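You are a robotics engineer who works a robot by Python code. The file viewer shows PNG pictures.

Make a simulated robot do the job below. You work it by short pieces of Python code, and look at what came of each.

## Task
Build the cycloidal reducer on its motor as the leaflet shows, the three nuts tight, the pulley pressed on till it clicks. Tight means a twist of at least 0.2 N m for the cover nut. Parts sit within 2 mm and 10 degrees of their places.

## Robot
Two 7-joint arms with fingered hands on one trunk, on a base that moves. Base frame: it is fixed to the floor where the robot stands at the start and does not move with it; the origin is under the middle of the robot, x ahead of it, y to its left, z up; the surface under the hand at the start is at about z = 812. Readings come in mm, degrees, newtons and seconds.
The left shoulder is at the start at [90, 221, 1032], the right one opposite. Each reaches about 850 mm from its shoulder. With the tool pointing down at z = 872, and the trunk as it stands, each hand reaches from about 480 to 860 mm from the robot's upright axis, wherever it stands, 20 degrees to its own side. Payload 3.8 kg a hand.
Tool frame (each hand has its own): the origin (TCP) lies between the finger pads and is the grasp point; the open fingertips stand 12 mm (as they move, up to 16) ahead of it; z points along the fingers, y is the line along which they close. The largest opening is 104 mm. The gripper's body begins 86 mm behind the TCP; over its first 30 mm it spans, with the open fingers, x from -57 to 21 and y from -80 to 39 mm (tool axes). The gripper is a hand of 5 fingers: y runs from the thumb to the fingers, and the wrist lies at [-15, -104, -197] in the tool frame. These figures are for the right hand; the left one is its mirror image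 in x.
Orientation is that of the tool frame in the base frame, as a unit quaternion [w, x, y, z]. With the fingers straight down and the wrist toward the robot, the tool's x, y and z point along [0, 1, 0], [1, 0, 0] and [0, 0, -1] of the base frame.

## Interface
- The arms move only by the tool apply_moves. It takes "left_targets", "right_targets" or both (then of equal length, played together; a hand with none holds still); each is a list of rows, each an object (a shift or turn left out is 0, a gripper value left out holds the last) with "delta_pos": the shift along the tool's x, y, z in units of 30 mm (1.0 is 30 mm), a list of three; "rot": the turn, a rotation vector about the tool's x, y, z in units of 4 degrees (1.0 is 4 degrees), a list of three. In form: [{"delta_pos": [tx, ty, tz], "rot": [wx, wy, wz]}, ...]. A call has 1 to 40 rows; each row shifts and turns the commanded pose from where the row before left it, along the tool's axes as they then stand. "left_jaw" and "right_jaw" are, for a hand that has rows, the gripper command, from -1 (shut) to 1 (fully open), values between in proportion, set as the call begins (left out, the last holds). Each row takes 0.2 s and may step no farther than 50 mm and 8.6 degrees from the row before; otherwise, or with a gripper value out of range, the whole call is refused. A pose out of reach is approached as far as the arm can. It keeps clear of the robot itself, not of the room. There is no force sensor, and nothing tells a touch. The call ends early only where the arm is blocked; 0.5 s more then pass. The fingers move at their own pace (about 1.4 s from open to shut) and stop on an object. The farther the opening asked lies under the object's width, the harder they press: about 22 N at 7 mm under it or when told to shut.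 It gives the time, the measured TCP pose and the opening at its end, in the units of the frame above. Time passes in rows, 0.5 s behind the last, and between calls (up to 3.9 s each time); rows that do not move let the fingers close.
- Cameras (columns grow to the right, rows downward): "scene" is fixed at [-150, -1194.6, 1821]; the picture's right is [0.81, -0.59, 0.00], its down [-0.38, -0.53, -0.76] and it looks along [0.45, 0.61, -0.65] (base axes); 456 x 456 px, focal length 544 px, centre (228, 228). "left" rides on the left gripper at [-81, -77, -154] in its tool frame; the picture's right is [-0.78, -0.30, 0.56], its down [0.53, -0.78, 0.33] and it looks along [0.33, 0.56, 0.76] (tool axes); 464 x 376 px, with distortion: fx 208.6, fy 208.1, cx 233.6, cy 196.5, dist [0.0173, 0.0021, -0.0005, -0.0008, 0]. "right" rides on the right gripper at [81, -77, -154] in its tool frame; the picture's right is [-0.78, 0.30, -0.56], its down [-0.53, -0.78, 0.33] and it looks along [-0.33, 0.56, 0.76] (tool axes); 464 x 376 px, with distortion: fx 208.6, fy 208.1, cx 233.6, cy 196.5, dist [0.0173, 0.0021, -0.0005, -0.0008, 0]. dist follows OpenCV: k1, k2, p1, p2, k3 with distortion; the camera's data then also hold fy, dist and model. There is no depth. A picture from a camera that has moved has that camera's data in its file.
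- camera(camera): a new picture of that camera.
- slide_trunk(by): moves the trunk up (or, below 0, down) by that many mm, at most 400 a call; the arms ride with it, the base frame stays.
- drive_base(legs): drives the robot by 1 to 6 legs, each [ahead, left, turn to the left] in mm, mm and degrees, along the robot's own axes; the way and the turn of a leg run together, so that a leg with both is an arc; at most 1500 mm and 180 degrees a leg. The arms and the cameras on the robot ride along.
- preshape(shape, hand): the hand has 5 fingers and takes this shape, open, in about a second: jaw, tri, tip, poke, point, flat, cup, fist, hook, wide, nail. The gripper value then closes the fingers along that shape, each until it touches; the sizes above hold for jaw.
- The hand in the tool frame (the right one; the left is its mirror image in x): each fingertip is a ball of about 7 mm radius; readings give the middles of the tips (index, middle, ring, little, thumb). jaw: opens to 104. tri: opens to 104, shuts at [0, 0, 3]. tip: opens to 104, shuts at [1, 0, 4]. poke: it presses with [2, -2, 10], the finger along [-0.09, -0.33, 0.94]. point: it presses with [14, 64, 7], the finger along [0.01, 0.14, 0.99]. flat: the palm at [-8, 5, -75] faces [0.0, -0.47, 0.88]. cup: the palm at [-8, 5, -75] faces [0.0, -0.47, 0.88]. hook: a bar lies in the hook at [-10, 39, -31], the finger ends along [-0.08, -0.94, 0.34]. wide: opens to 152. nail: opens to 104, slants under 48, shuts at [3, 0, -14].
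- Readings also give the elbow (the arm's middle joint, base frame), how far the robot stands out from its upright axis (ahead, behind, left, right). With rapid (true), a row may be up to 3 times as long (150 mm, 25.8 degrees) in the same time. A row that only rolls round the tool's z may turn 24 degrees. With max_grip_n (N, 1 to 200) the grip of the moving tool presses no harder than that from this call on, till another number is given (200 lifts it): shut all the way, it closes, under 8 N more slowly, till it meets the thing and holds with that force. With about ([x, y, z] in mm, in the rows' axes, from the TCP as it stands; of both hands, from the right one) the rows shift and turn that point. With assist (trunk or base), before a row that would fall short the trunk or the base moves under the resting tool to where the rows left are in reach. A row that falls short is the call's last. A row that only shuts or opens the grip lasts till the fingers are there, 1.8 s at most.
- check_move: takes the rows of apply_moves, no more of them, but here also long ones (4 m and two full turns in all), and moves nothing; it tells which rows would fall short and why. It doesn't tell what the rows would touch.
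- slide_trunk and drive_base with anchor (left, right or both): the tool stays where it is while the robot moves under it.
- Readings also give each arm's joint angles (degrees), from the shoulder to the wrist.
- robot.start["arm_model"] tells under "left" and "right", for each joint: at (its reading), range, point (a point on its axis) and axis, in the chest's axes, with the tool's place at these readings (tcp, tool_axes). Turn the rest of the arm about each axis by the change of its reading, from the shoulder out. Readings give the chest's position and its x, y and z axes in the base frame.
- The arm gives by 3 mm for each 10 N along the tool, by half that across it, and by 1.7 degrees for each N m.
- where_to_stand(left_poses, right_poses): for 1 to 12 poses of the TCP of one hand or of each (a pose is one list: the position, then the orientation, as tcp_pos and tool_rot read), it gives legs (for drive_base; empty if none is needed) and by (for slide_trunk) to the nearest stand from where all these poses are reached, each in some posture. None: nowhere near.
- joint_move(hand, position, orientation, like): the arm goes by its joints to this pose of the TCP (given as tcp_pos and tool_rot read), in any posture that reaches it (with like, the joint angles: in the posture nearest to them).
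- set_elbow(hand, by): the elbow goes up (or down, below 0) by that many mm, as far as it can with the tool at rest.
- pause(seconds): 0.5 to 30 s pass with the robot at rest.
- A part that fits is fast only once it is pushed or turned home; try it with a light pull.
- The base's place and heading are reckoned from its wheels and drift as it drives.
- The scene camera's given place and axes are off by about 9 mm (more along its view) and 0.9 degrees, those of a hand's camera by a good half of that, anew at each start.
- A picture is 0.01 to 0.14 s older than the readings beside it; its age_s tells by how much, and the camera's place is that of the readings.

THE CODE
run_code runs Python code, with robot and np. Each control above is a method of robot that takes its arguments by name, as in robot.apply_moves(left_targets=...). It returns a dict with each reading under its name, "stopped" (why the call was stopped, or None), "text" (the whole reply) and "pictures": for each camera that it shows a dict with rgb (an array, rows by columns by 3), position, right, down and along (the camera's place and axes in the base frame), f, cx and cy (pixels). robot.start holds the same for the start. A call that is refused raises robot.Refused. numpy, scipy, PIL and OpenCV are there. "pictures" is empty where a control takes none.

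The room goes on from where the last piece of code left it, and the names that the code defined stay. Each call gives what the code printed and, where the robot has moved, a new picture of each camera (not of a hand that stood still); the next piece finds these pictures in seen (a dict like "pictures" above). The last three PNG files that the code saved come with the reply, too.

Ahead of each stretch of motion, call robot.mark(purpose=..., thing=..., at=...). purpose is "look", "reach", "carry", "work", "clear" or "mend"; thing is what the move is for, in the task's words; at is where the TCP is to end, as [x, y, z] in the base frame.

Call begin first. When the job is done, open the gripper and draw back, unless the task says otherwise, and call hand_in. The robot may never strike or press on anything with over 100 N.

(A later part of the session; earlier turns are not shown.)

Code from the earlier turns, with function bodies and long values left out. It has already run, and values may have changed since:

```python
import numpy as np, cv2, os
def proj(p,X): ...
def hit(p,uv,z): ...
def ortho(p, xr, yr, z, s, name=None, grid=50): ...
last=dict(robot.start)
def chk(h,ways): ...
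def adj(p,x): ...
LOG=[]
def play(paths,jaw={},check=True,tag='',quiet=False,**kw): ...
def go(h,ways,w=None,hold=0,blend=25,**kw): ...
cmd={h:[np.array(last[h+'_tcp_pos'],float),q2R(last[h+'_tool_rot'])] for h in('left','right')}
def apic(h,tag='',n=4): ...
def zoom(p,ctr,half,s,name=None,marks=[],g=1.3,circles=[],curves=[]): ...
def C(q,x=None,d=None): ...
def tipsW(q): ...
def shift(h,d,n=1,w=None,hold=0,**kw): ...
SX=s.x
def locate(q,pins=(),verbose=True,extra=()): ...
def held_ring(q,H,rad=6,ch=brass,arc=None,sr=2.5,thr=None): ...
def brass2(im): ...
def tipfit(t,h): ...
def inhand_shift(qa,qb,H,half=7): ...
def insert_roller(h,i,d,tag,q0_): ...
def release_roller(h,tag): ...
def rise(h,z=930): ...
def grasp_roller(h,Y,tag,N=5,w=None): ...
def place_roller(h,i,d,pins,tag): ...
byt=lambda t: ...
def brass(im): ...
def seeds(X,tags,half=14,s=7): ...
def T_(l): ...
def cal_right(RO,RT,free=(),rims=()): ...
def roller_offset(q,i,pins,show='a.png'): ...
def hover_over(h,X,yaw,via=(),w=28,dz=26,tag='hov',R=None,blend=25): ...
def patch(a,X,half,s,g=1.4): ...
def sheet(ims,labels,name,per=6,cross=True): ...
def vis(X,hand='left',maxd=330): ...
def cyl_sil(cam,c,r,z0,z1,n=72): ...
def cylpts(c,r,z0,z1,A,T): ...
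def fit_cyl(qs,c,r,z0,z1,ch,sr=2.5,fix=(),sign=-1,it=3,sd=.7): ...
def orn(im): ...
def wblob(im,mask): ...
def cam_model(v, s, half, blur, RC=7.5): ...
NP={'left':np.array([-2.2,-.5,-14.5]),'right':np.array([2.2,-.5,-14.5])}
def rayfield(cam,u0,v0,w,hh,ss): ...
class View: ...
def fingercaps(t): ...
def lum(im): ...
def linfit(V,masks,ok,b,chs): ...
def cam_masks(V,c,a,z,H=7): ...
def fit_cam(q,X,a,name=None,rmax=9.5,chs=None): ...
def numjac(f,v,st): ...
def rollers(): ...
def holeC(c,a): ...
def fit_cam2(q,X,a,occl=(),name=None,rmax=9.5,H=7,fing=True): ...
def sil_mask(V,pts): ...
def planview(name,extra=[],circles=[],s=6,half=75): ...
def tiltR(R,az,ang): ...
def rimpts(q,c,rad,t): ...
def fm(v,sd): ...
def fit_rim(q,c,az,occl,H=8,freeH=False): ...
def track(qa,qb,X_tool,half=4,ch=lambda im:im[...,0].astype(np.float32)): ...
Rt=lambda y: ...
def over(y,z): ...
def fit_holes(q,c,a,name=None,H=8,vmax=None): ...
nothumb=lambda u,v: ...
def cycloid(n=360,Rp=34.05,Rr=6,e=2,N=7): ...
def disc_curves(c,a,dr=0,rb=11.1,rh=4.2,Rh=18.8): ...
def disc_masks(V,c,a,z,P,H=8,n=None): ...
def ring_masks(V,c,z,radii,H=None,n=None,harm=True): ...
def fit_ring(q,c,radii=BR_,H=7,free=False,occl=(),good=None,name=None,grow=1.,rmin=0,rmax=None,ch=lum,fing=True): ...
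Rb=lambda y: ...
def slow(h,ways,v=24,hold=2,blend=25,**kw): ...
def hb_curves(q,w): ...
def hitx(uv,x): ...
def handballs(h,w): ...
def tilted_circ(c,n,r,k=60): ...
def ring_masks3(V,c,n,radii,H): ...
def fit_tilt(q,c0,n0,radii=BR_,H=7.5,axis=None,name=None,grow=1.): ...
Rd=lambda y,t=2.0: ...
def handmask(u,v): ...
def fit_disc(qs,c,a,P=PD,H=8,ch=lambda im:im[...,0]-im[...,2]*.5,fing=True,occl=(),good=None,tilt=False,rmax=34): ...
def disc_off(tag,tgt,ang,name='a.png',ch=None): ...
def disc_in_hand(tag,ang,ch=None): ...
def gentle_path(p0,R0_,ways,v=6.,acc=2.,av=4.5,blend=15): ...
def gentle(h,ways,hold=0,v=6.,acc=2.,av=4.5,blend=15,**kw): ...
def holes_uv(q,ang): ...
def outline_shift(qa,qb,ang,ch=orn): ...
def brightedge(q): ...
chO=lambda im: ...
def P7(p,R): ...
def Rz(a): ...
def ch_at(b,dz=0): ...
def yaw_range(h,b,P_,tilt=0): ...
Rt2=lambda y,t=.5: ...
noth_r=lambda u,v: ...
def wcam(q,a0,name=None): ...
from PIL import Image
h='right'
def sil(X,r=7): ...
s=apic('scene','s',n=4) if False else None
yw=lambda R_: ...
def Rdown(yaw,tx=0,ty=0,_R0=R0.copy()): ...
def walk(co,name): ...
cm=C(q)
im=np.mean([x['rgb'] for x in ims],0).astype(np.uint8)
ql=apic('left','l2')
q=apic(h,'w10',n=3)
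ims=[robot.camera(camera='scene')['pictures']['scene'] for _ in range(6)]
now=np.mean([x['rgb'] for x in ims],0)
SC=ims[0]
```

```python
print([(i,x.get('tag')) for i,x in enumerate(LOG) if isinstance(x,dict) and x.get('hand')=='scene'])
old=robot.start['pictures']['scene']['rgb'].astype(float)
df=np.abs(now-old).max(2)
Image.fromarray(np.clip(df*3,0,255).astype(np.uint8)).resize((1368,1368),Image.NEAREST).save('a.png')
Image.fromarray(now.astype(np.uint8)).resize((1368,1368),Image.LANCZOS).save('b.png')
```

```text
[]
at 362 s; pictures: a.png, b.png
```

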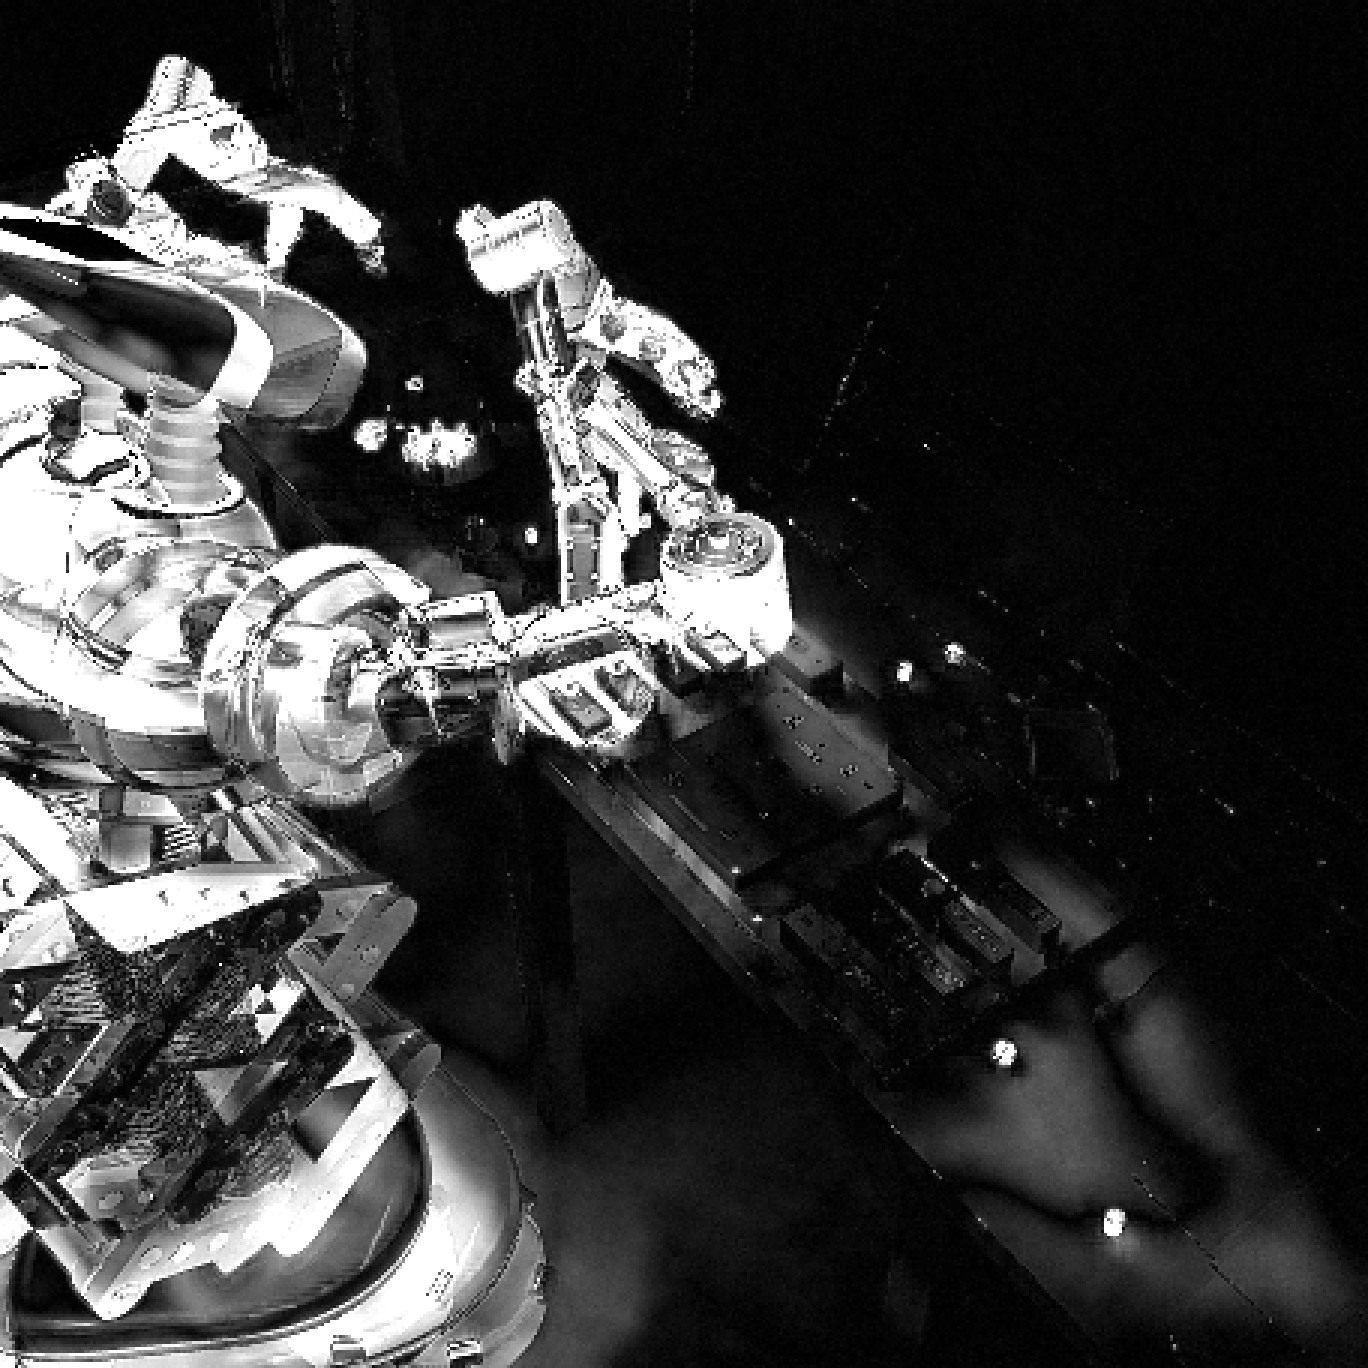

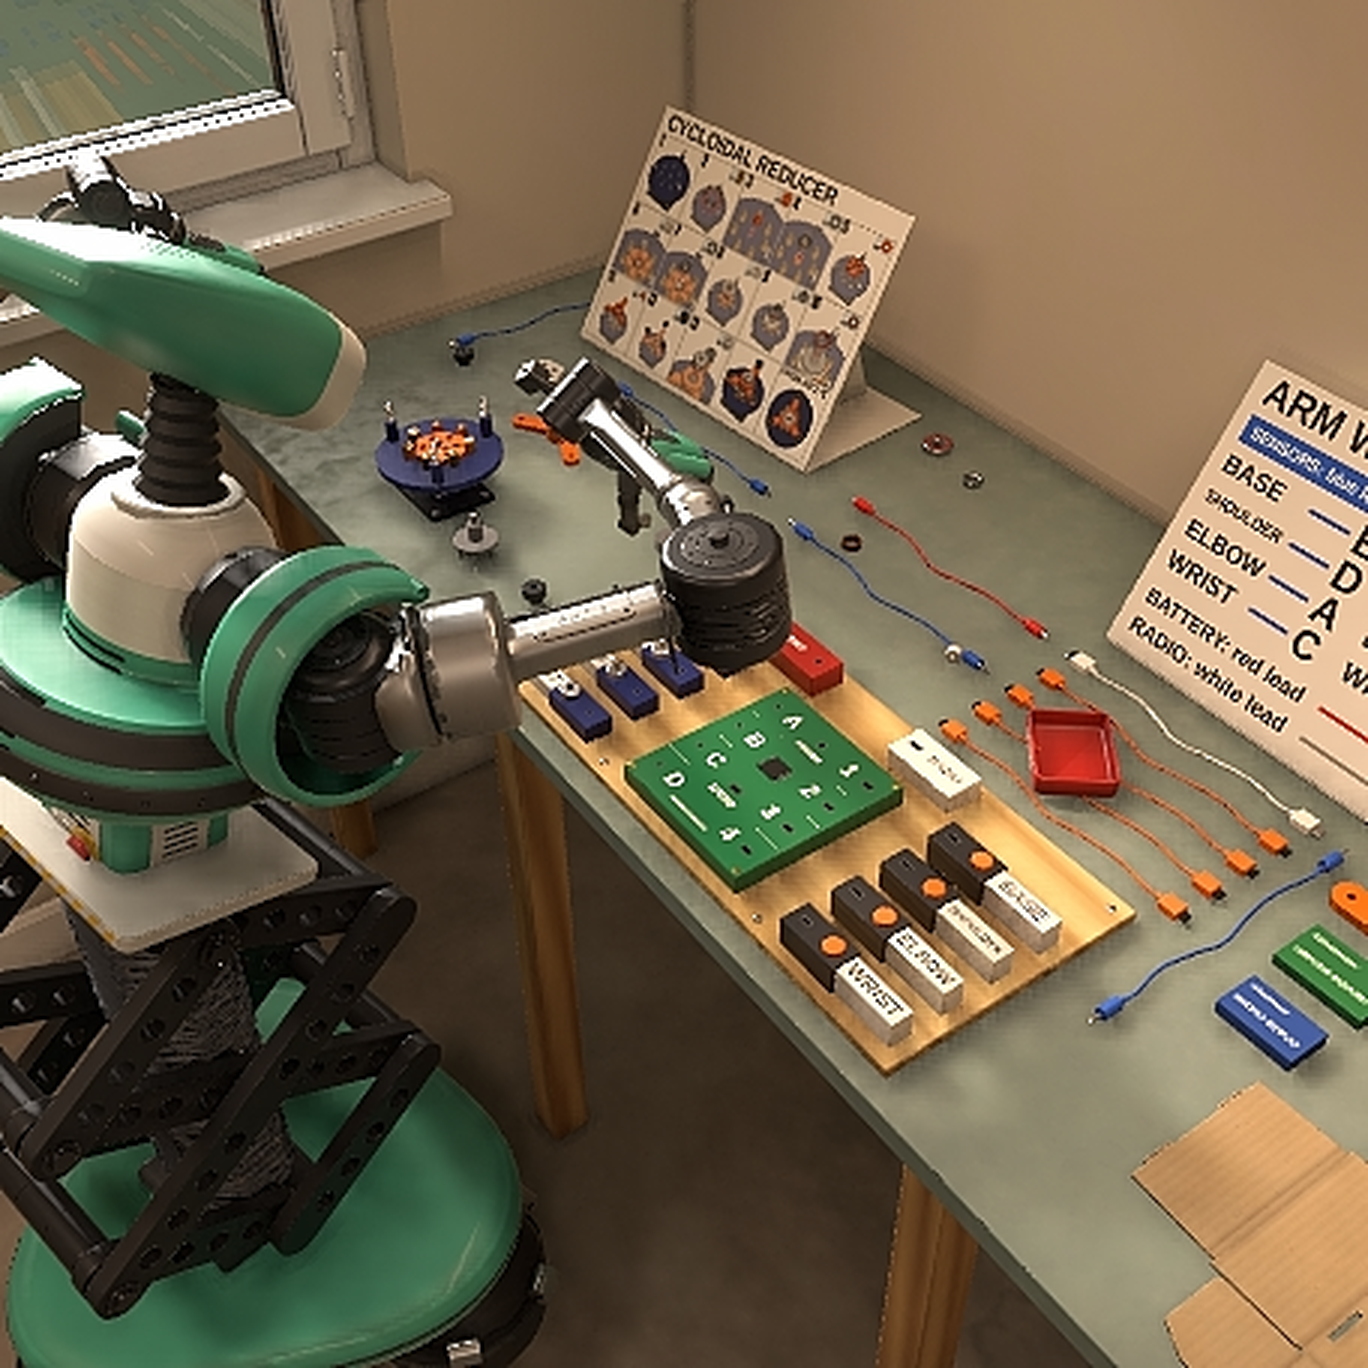

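```python
sc=adj(SC,SX); sc['rgb']=np.mean([robot.camera(camera='scene')['pictures']['scene']['rgb'] for _ in range(8)],0).round().astype(np.uint8)
zoom(sc,(318,218),18,22,'a.png',g=1.0)
print(hit(sc,(317.3,217.7),806))
sc0=dict(sc); sc0['rgb']=robot.start['pictures']['scene']['rgb']
zoom(sc0,(318,218),18,22,'b.png',g=1.0)
ortho(sc,(640,960),(-520,-150),802,3,'c.png')
```

```text
[ 775.28345456 -341.42640898  806.        ]
at 362 s; pictures: a.png, b.png, c.png
```

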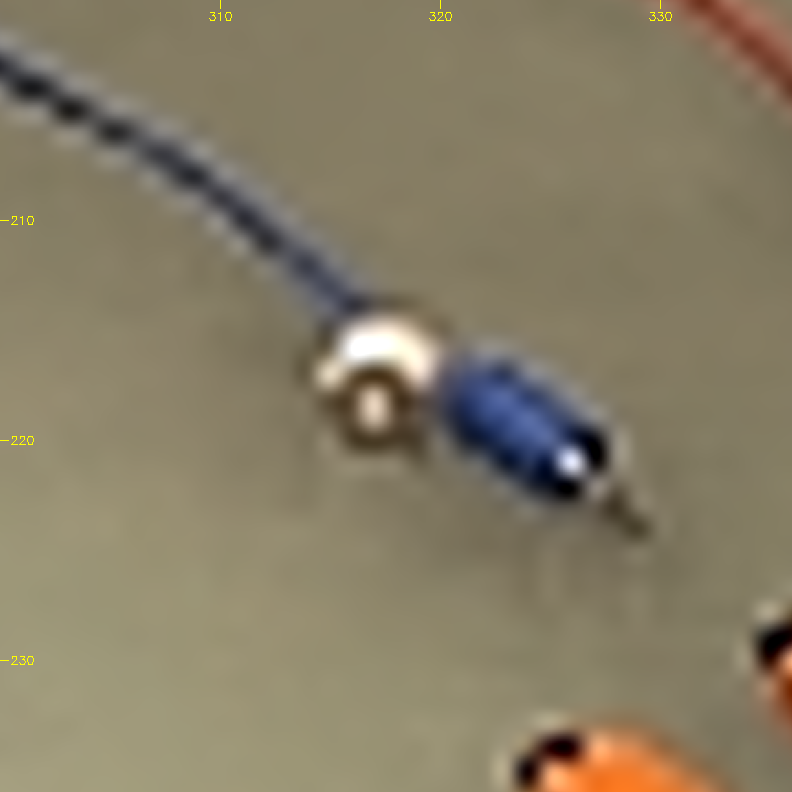

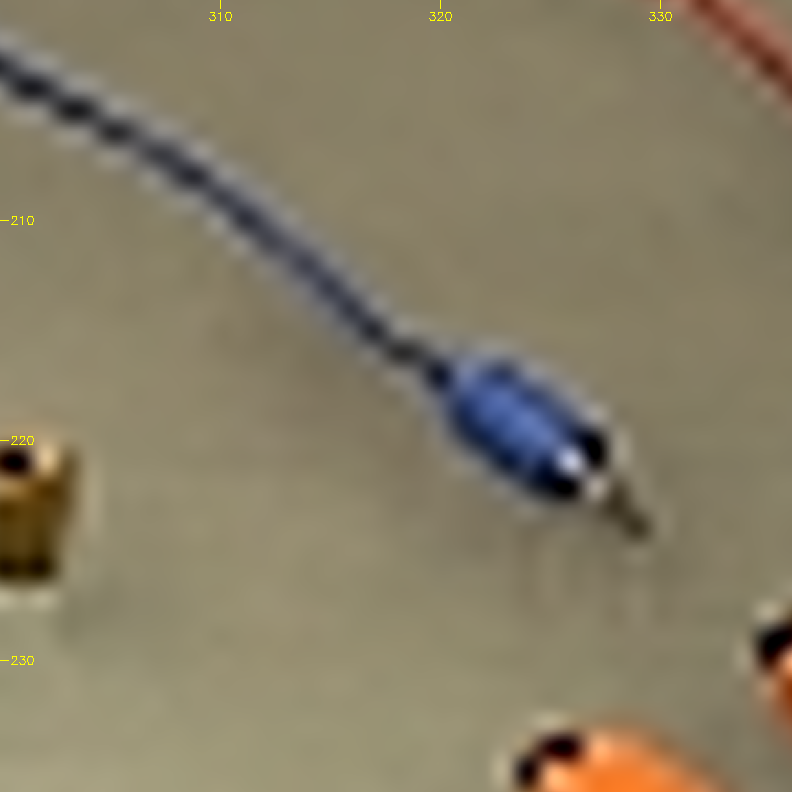

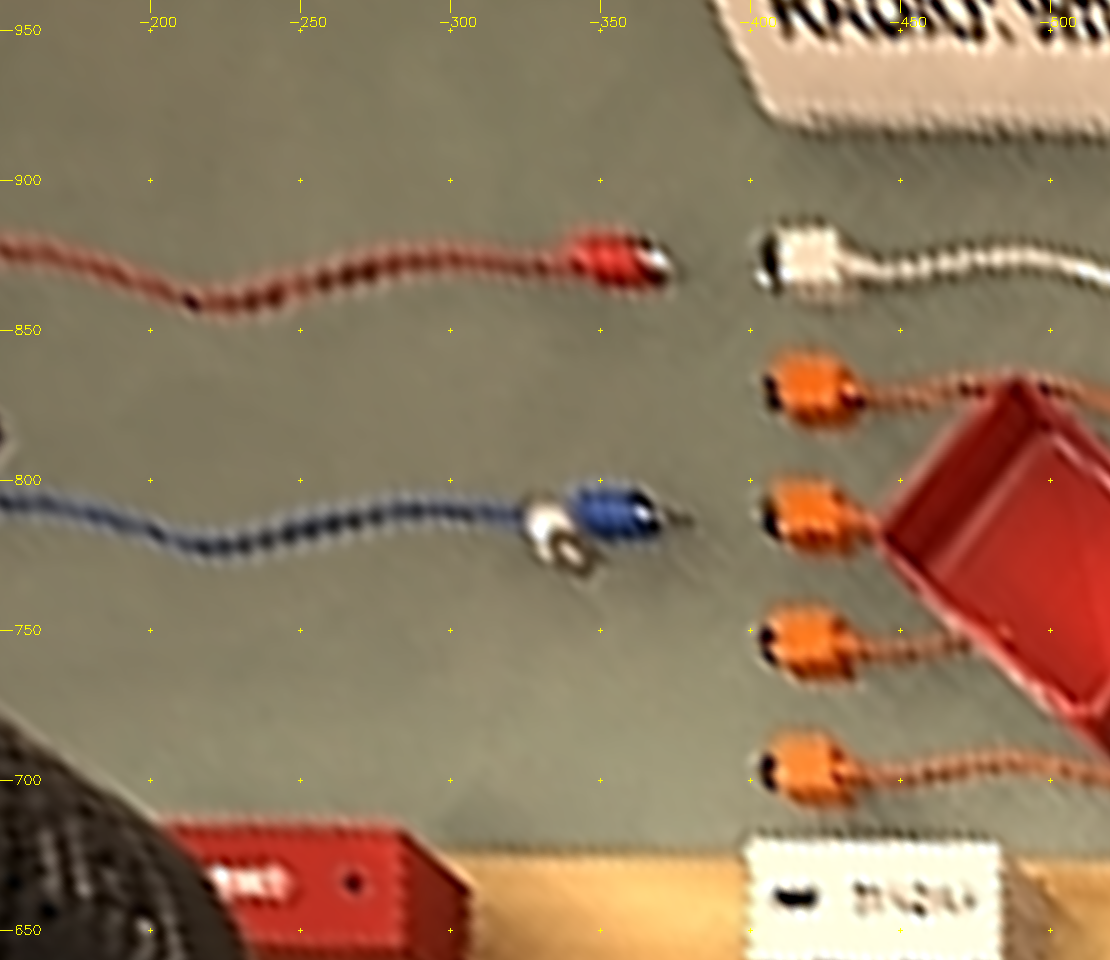

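```python
b=np.array(last['robot x, y, heading'])
print(yaw_range('right',b,np.array([775,-341,800.])))
robot.mark(purpose='mend',thing='white cam',at=[735,-365,835])
go(h,[(np.array([680,-190,885.]),Rt2(15,1)),(np.array([735,-365,840.]),Rt2(25,1))])
q=apic(h,'w11',n=8); cm=C(q)
Image.fromarray(np.clip(q['rgb'],0,255).astype(np.uint8)).resize((1392,1128),Image.LANCZOS).save('c.png')
zoom(cm,proj(cm,np.array([775,-341,808.])),24,16,'a.png')
```

```text
(-100, 20, 39, 86)
NOT MOVED: right hand would fall short: row 9 (row 9: joint 7 at its end (1 is at the shoulder); short by 19.0 mm and 1.0 degrees; another posture of the arm reaches the last pose; with assist the robot looks for a place from which the rows are in reach)
right fingertips at the last pose, as now bent (base frame): [[754.0, -355.0, 856.0], [735.0, -375.0, 888.0], [740.0, -391.0, 896.0], [744.0, -403.0, 903.0], [716.0, -372.0, 856.0]]
at 362 s; pictures: scene, c.png, a.png
```

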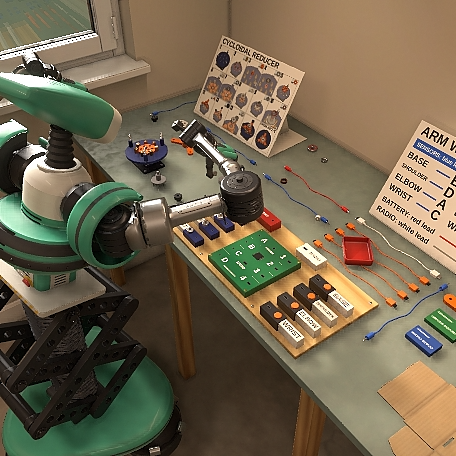

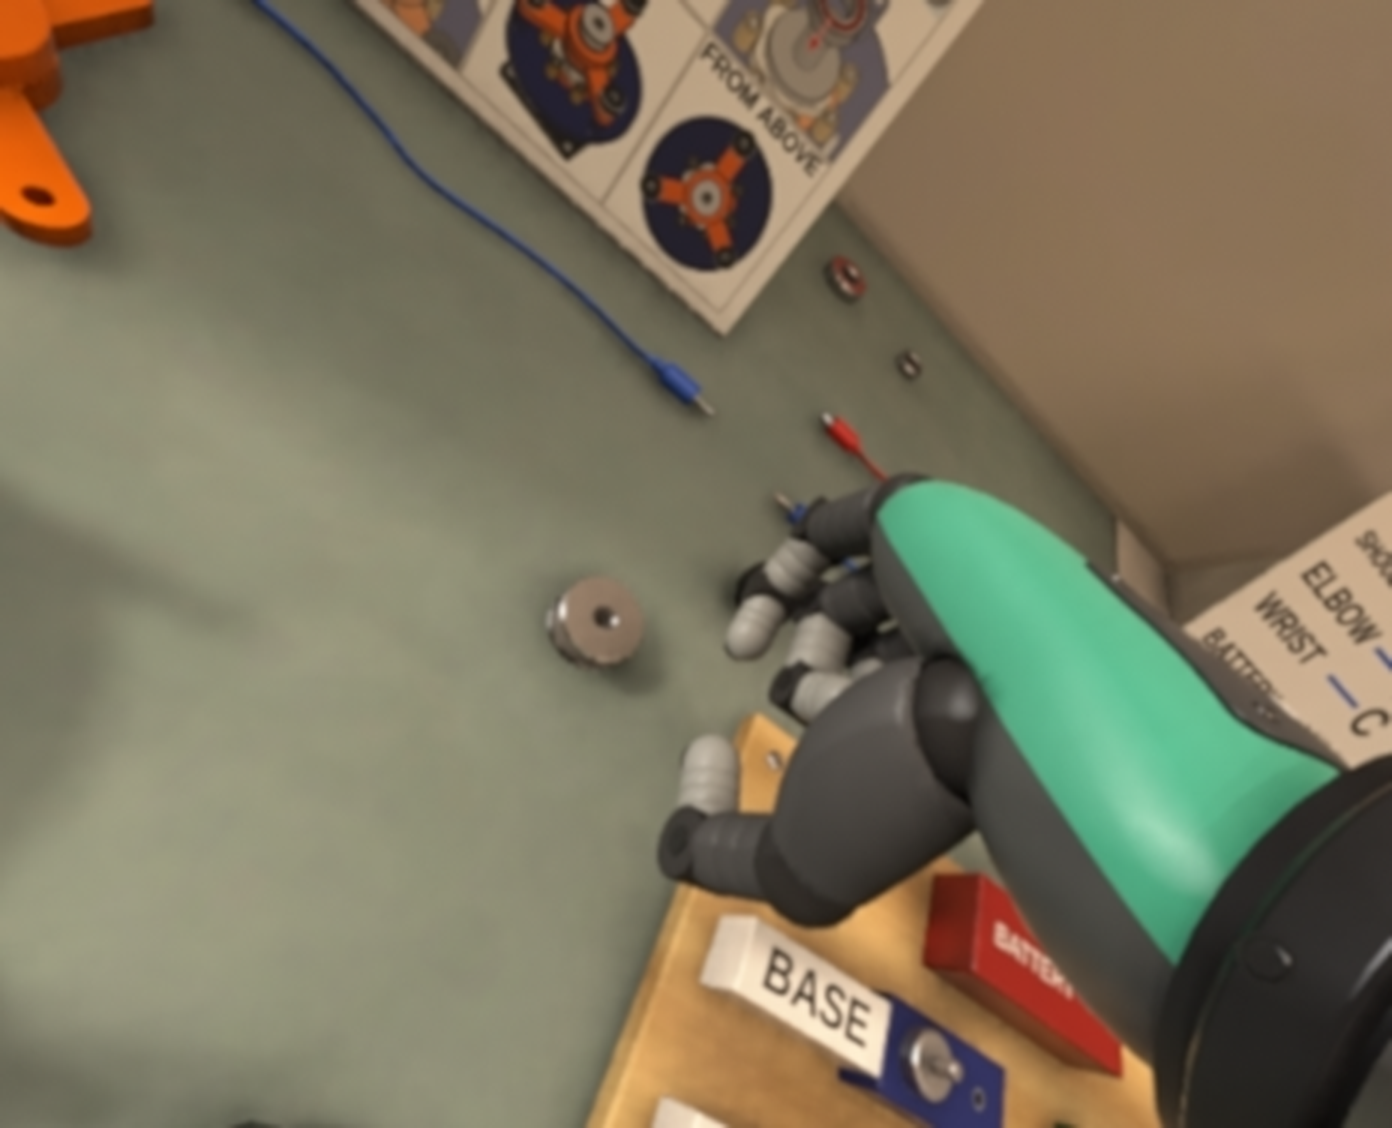

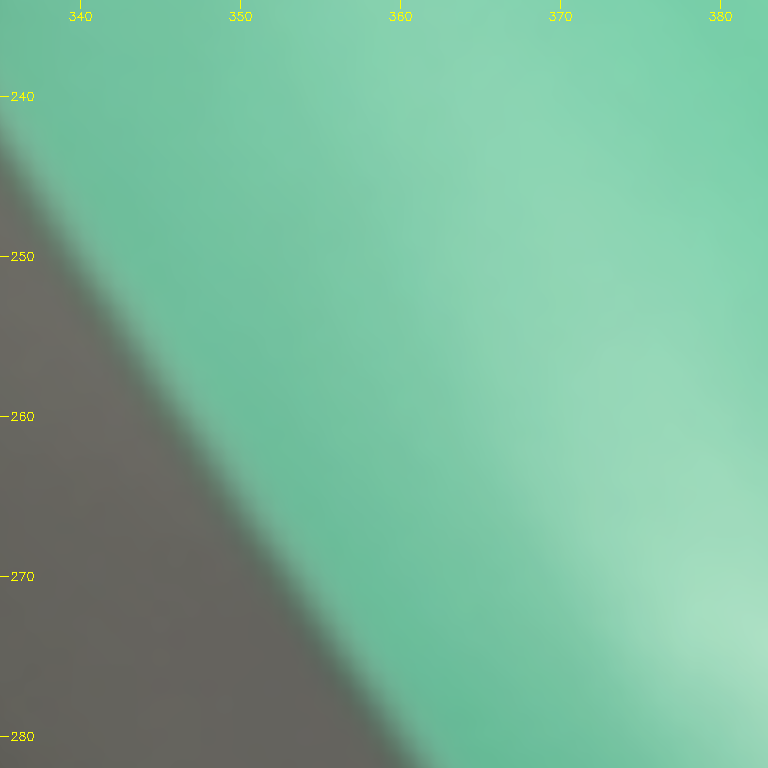

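```python
r=go(h,[(np.array([680,-190,885.]),Rt2(10,1)),(np.array([735,-365,840.]),Rt2(15,1))])
q=apic(h,'w11',n=8); cm=C(q)
Image.fromarray(np.clip(q['rgb'],0,255).astype(np.uint8)).resize((1392,1128),Image.LANCZOS).save('c.png')
zoom(cm,proj(cm,np.array([775,-341,808.])),24,16,'a.png')
```

```text
right tcp [ 736.7 -364.8  843.2] err [1.7 0.2 3.2] roterr [0.1  0.11 0.12] w 26.0 elbow [334.4, -542.8, 1041.3] q [ 109   73  -93   92 -100   53 -163]
at 364 s; pictures: scene, right, c.png, a.png
```

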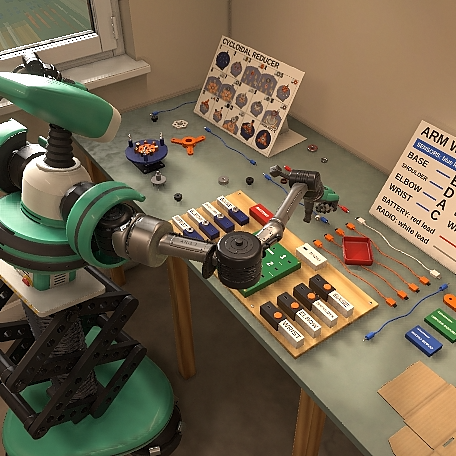

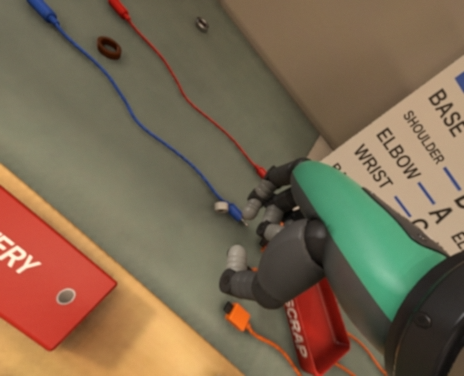

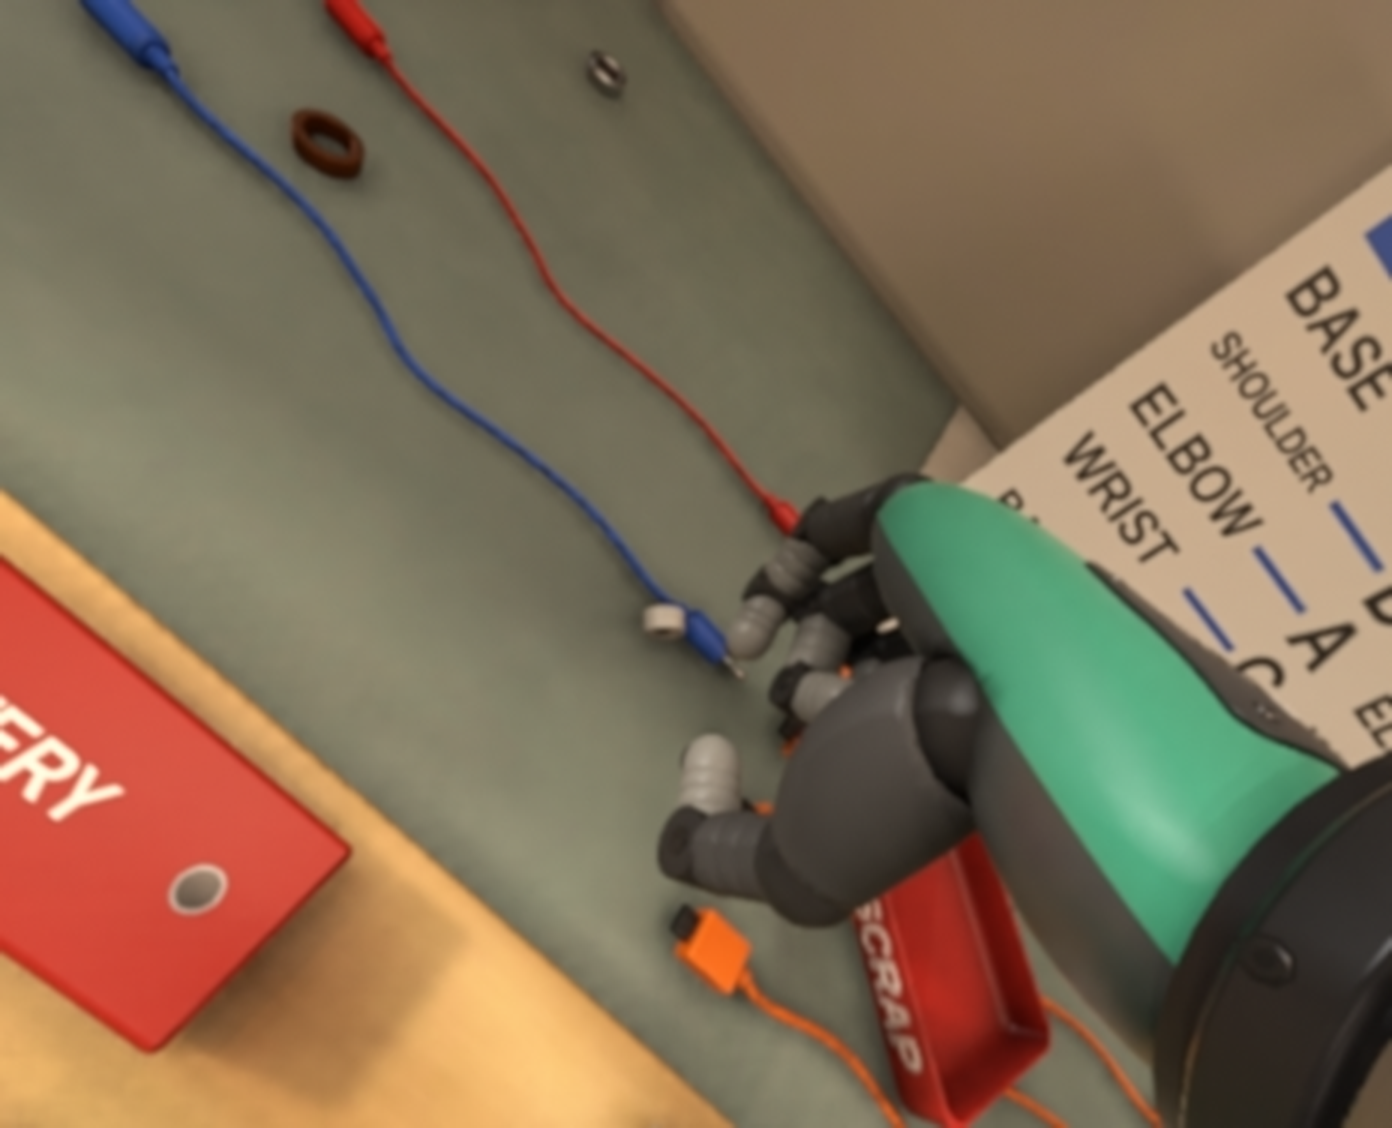

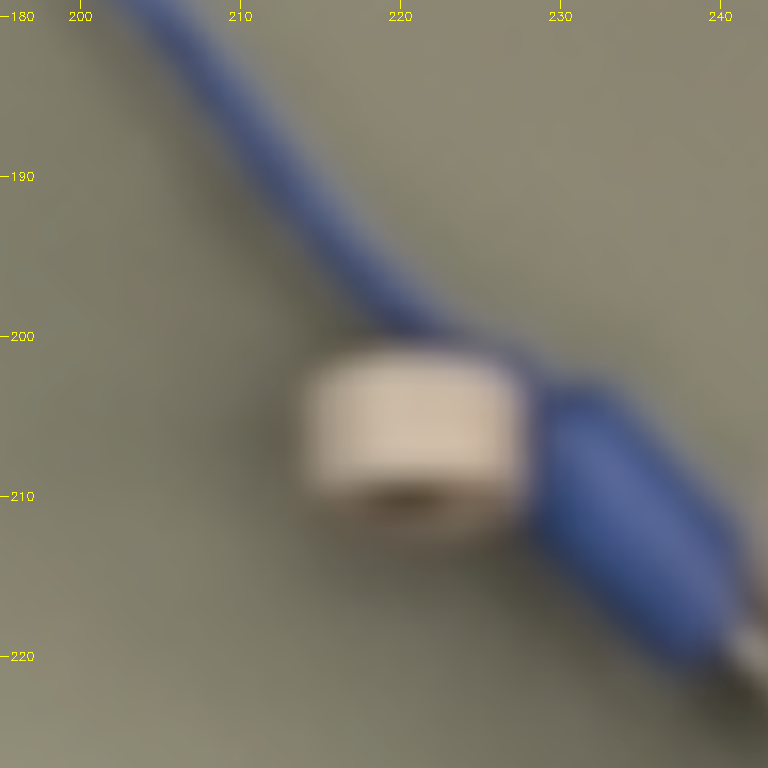

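```python
from scipy.optimize import least_squares
import cv2
def rimcyl(c,az,r=7.5,H=8,n=48):
    ax=np.array([np.cos(np.radians(az)),np.sin(np.radians(az)),0]); u=np.array([-ax[1],ax[0],0]); t=np.linspace(0,2*np.pi,n)
    ring=r*(np.cos(t)[:,None]*u+np.sin(t)[:,None]*np.array([0,0,1.]))
    return c-ax*H/2+ring, c+ax*H/2+ring, ax,u
cc=hit(cm,(220.9,206.9),808.0); print(cc)
ims=[]
for az in (35,45,55,65):
    A,B,ax,u=rimcyl(cc,az)
    zoom(cm,(221,207),14,14,'t.png',curves=[A,B]); ims.append(Image.open('t.png').copy())
    zoom(sc,(317.5,217.5),7,28,'t.png',g=1.0,curves=[A,B]); ims.append(Image.open('t.png').copy())
W_=ims[0].size[0]; S_=Image.new('RGB',(W_*4,W_*2))
for i,m in enumerate(ims): S_.paste(m,((i//2)*W_,(i%2)*W_))
S_.save('a.png')
for uv in [(229,204),(232,207),(239,218),(221,199),(213,192),(243,222)]: print(uv,hit(cm,uv,805).round(1))
```

```text
[ 772.36223079 -345.33379453  808.        ]
(229, 204) [ 785.9 -351.5  805. ]
(232, 207) [ 786.  -356.6  805. ]
(239, 218) [ 782.1 -371.7  805. ]
(221, 199) [ 782.6 -340.2  805. ]
(213, 192) [ 781.3 -327.8  805. ]
(243, 222) [ 782.2 -378.7  805. ]
at 364 s; pictures: t.png, a.png
```

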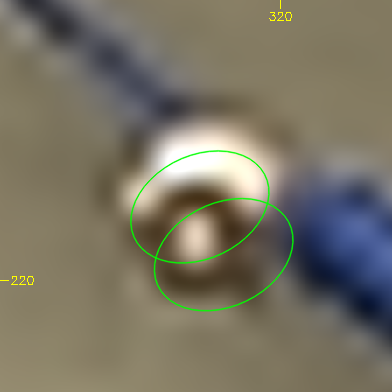

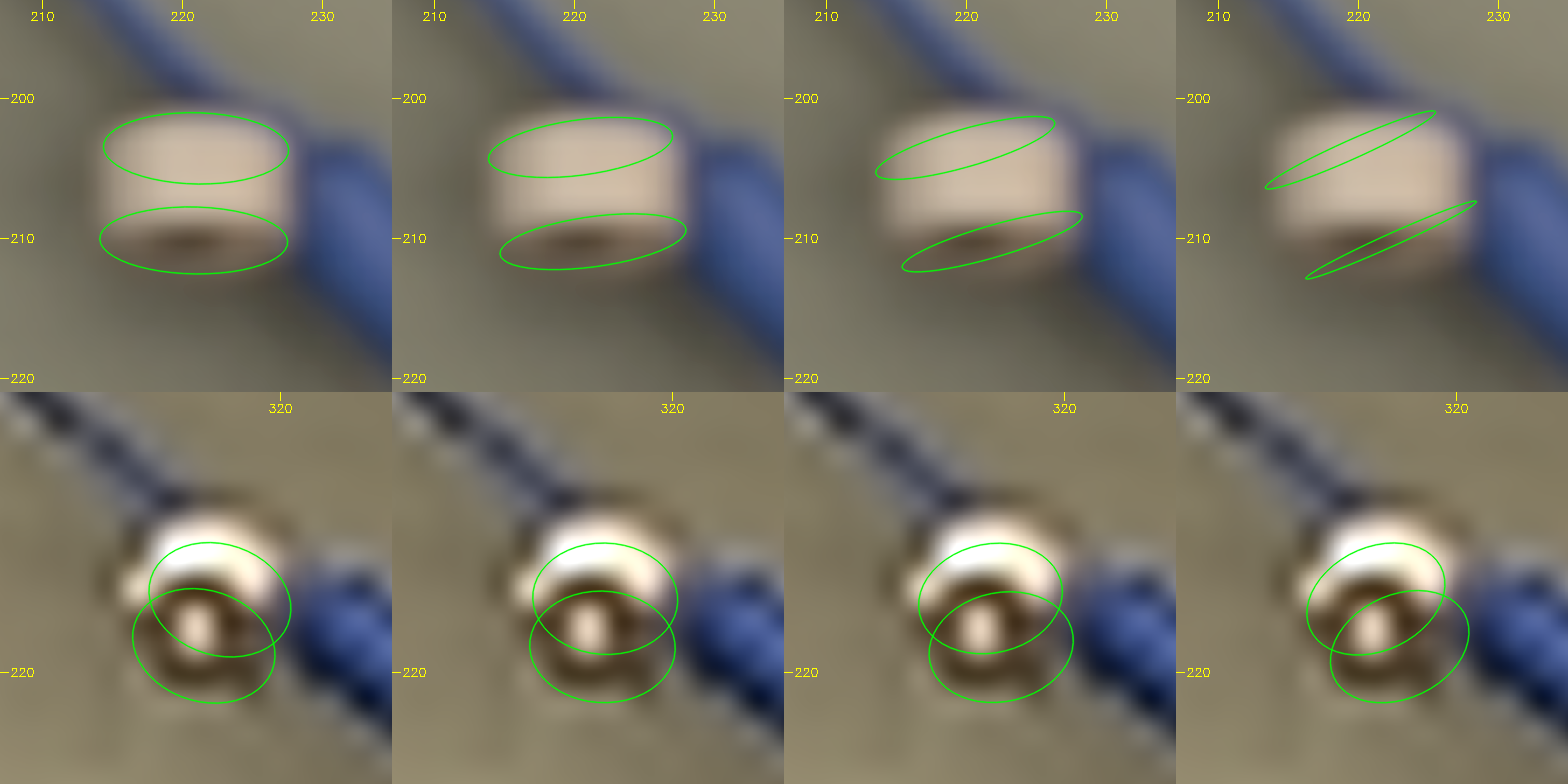

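```python
am=robot.start['arm_model']['right']
print([ (j.get('range')) for j in am['joints']] if 'joints' in am else am)
for y in (18,22,26,30,35):
    R=Rt2(y,0); p=np.array([772.2,-345.4,813])-R@NP[h]
    print(y,chk(h,[(p+[0,0,25],R),(p,R)]).split('\n')[0])
```

```text
{'at': [109.24, 46.46, -47.74, 109.69, -107.4, 111.77, -128.73], 'range': [[-66.0, 170.0], [-23.0, 147.0], [-147.0, 147.0], [2.0, 144.0], [-164.0, 164.0], [-115.0, 115.0], [-172.0, 172.0]], 'point': [[39.6, -152.1, 0.2], [39.6, -221.1, 0.2], [96.6, -284.6, 20.1], [238.0, -417.7, 90.5], [264.1, -356.8, 177.1], [275.0, -195.3, 330.5], [319.1, -195.3, 297.7]], 'axis': [[0.0, -1.0, 0.0], [0.3298, 0.0, -0.9441], [0.6504, -0.7249, 0.2272], [-0.7042, -0.4633, 0.538], [0.049, 0.7243, 0.6878], [-0.4653, 0.6259, -0.6259], [0.8026, 0.0001, -0.5965]], 'slides': [False, False, False, False, False, False, False], 'tcp': [430.8, -180.2, 170.7], 'tool_axes': [[0.0001, 1.0, 0.0003], [0.9594, -0.0002, 0.282], [0.282, 0.0002, -0.9594]]}
18 every row is in reach
22 right hand would fall short: row 1 (row 1: joint 7 at its end (1 is at the shoulder); short by 9.0 mm and 2.0 degrees; another posture of the arm reaches the last pose; with assist the robot looks for a place from which the rows are in reach)
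26 right hand would fall short: row 1, 2 (row 1: joint 7 at its end (1 is at the shoulder); short by 20.0 mm and 5.0 degrees; another posture of the arm reaches the last pose; with assist the robot looks for a place from which the rows are in reach)
30 right hand would fall short: row 1, 2 (row 1: joint 7 at its end (1 is at the shoulder); short by 27.0 mm and 10.0 degrees; another posture of the arm reaches the last pose; with assist the robot looks for a place from which the rows are in reach)
35 right hand would fall short: row 1, 2 (row 1: joint 7 at its end (1 is at the shoulder); short by 32.0 mm and 14.0 degrees; another posture of the arm reaches the last pose; with assist the robot looks for a place from which the rows are in reach)
at 364 s; pictures: scene
```

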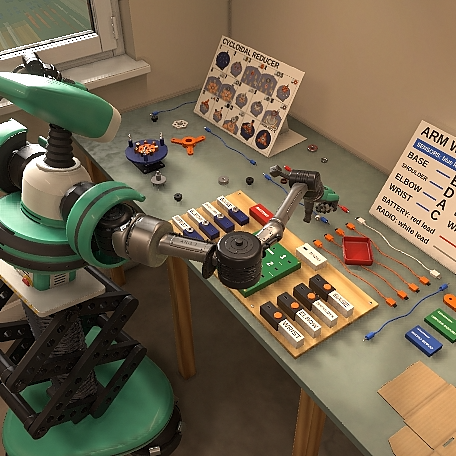

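```python
for y in (28,35):
  for ty in (-30,-20,-10,10,20):
    R=Rdown(y,0,ty); p=np.array([772.2,-345.4,813])-R@NP[h]
    print(y,ty,R[:,2].round(2),chk(h,[(p+[0,0,25],R),(p,R)]).split('\n')[0][:130])
```

```text
28 -30 [ 0.23 -0.44 -0.87] every row is in reach
28 -20 [ 0.16 -0.3  -0.94] every row is in reach
28 -10 [ 0.08 -0.15 -0.98] right hand would fall short: row 1, 2 (row 1: joint 7 at its end (1 is at the shoulder); short by 15.0 mm and 5.0 degrees; another
28 10 [-0.08  0.15 -0.98] right hand would fall short: row 1, 2 (row 1: joint 7 at its end (1 is at the shoulder); short by 30.0 mm and 11.0 degrees; anothe
28 20 [-0.16  0.3  -0.94] right hand would fall short: row 1, 2 (row 1: joint 7 at its end (1 is at the shoulder); short by 31.0 mm and 17.0 degrees; anothe
35 -30 [ 0.29 -0.41 -0.87] every row is in reach
35 -20 [ 0.2  -0.28 -0.94] right hand would fall short: row 1, 2 (row 1: joint 7 at its end (1 is at the shoulder); short by 15.0 mm and 9.0 degrees; another
35 -10 [ 0.1  -0.14 -0.98] right hand would fall short: row 1, 2 (row 1: joint 7 at its end (1 is at the shoulder); short by 28.0 mm and 13.0 degrees; anothe
35 10 [-0.1   0.14 -0.98] right hand would fall short: row 1, 2 (row 1: joint 7 at its end (1 is at the shoulder); short by 33.0 mm and 17.0 degrees; anothe
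35 20 [-0.2   0.28 -0.94] right hand would fall short: row 1, 2 (row 1: joint 7 at its end (1 is at the shoulder); short by 35.0 mm and 22.0 degrees; anothe
at 364 s; pictures: scene
```

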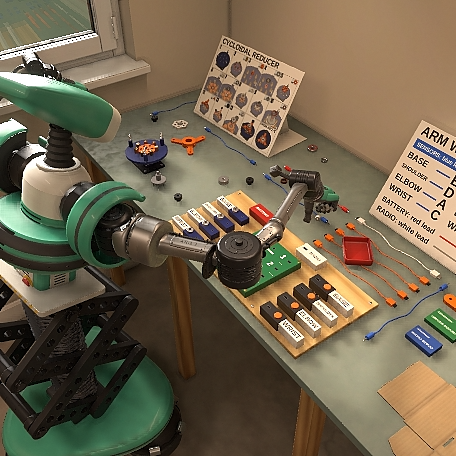

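```python
RC=np.array([772.2,-345.4,808.0])
R=Rdown(30,0,-26); NPr=np.array([2.5,-0.7,-14.3]); e=np.array([1.7,0.3,2.5])
p=RC+[0,0,18]-R@NPr-e
print(chk(h,[(p,R),(p-[0,0,14],R)]))
r=go(h,[(p,R)],w=19)
q=apic(h,'w12',n=6); cm=C(q); T=tipsW(q); print(T,q['w'])
A,B,ax,u=rimcyl(RC,35)
cam=cm
zoom(cm,proj(cm,RC+[0,0,6]),36,11,'a.png',curves=[A,B,sil(T[0]),sil(T[1])])
```

```text
every row is in reach
right fingertips at the last pose, as now bent (base frame): [[790.0, -336.0, 811.0], [767.0, -343.0, 845.0], [770.0, -355.0, 860.0], [773.0, -362.0, 871.0], [754.0, -356.0, 811.0]]
right tcp [ 777.8 -351.   812. ] err [2.4 1.7 0.3] roterr [-0.09 -0.13 -0.22] w 18.5 elbow [372.4, -511.7, 1040.0] q [ 111   64 -102   91 -122   50 -167]
[array([ 787.1712453 , -335.65752144,  823.13000032]), array([ 758.46551005, -353.14525463,  824.89633877])] 18.5
at 366 s; pictures: scene, right, a.png
```

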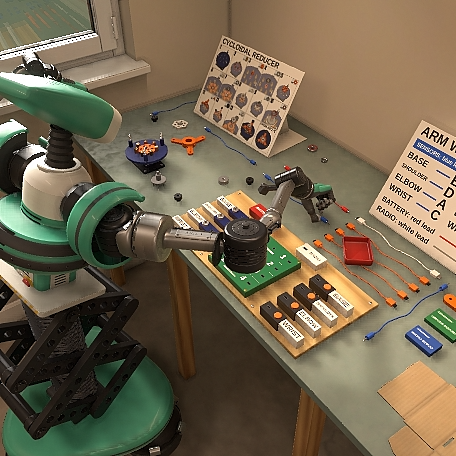

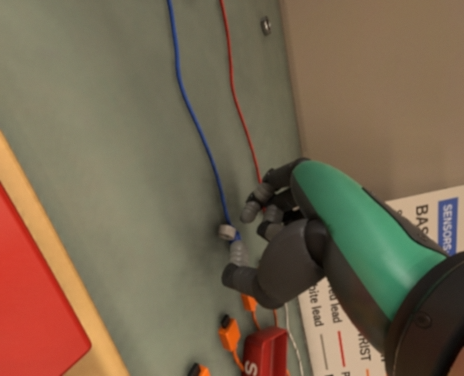

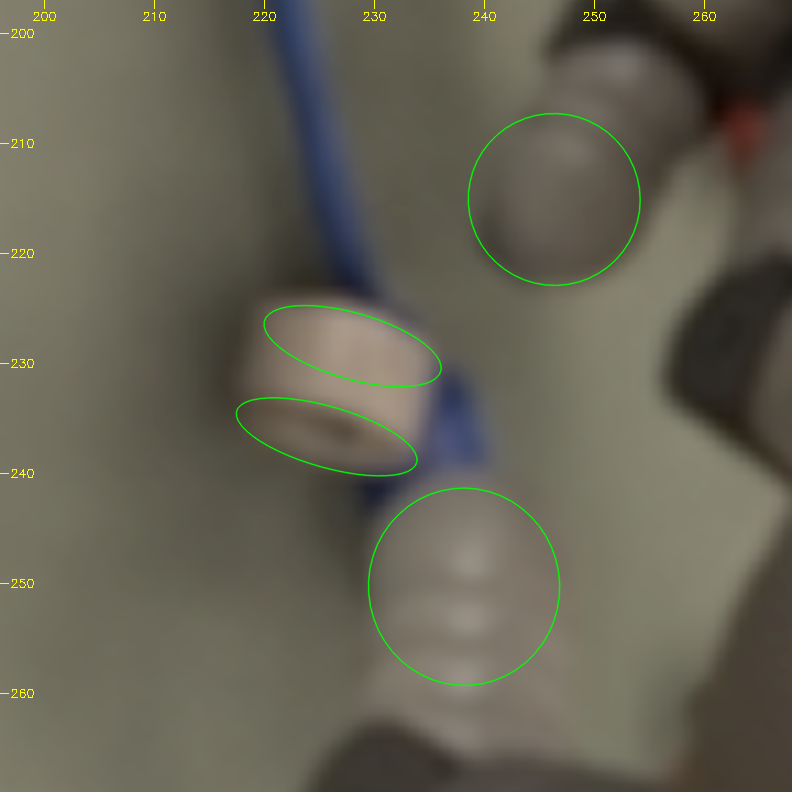

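```python
shift(h,[-0.4,-0.5,-11.2],n=3)
q=apic(h,'w13',n=6); cm=C(q); T=tipsW(q); print(T,q['w'],(T[0]+T[1])/2-RC)
cam=cm
zoom(cm,proj(cm,RC+[0,0,3]),36,11,'a.png',curves=[A,B,sil(T[0]),sil(T[1]),np.linspace(T[0],T[1],10)])
```

```text
right tcp [ 777.  -352.8  800.6] err [2.  0.4 0.1] roterr [-0.09 -0.13 -0.22] w 19.0 elbow [374.8, -509.7, 1033.9] q [ 110   64 -102   91 -123   49 -166]
[array([ 786.37133575, -336.28790897,  811.83541437]), array([ 757.66497241, -353.7738295 ,  813.60947389])] 19.0 [-0.18184592  0.36913077  4.72244413]
at 367 s; pictures: scene, right, a.png
```

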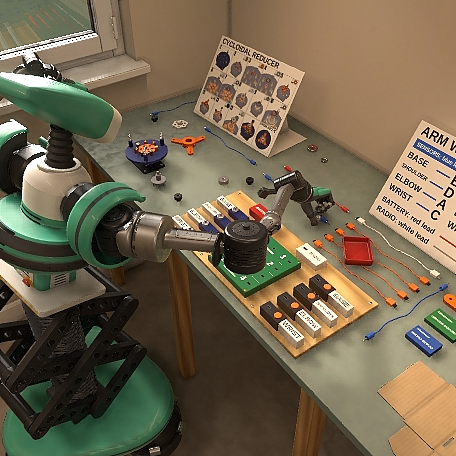

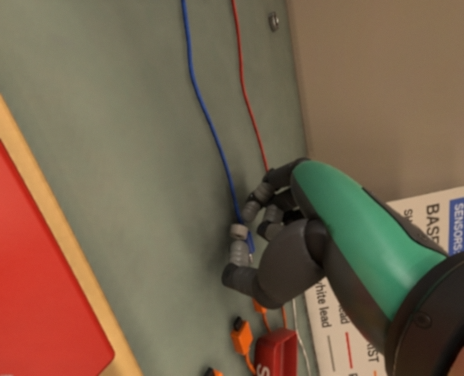

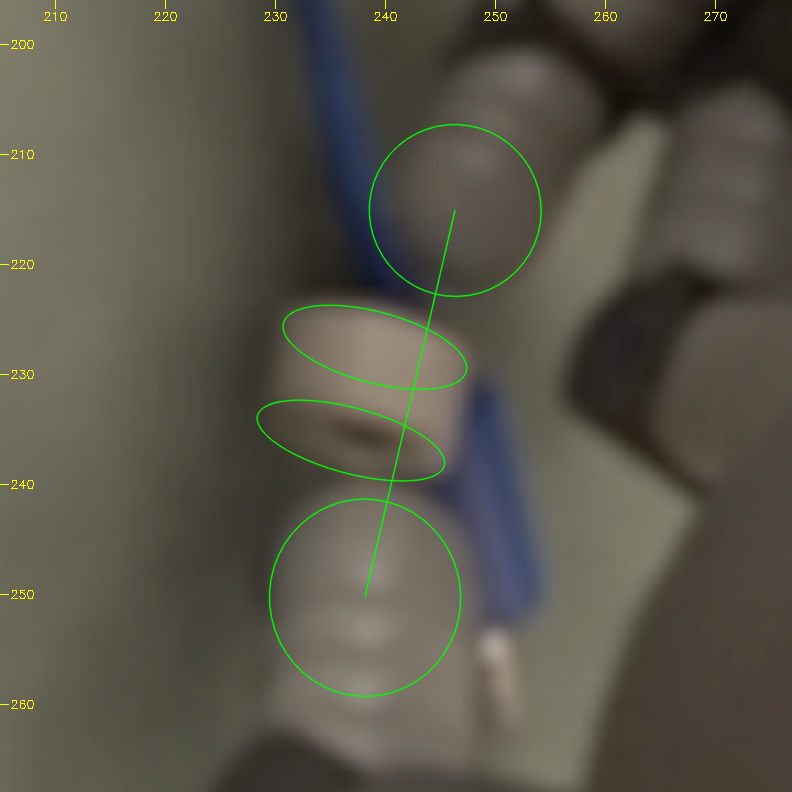

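```python
pc,Rc=cmd[h]
play({h:[(pc+[0,0,-1.6],Rc)]})
play({h:[cmd[h]]},jaw={h:0},max_grip_n=2.0)
q=apic(h,'w14',n=2); cm=C(q); T=tipsW(q); print(T,q['w'],(T[0]+T[1])/2-RC)
cam=cm
zoom(cm,proj(cm,RC+[0,0,3]),36,11,'a.png',curves=[sil(T[0]),sil(T[1])])
pc,Rc=cmd[h]
play({h:[(pc+[-0.1*z,0,z],Rc) for z in (3,8,15)]})
q=apic(h,'w15',n=2); cm=C(q); T=tipsW(q); print(T,q['w'])
cam=cm
zoom(cm,proj(cm,(T[0]+T[1])/2),36,11,'b.png')
```

```text
right tcp [ 776.6 -351.7  799.4] err [1.6 1.5 0.5] roterr [-0.09 -0.13 -0.22] w 19.0 elbow [372.7, -508.7, 1034.9] q [ 110   64 -102   91 -123   49 -166]
right tcp [ 776.2 -352.2  799.6] err [1.2 1.  0.7] roterr [-0.09 -0.13 -0.22] w 0.0 elbow [370.6, -513.7, 1035.0] q [ 110   64 -102   91 -123   49 -166]
[array([ 774.27597918, -341.63727082,  810.62750061]), array([ 761.92764026, -349.85848391,  813.11952412])] 0.0 [-4.09819028 -0.34787736  3.87351237]
right tcp [ 777.9 -352.7  815.2] err [4.4 0.5 1.3] roterr [-0.09 -0.13 -0.22] w 0.0 elbow [370.7, -514.9, 1036.8] q [ 111   64 -101   92 -122   50 -167]
[array([ 774.16956454, -341.4293875 ,  826.16549016]), array([ 765.19808686, -349.31014185,  827.88487932])] 0.0
at 370 s; pictures: scene, right, a.png, b.png
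```

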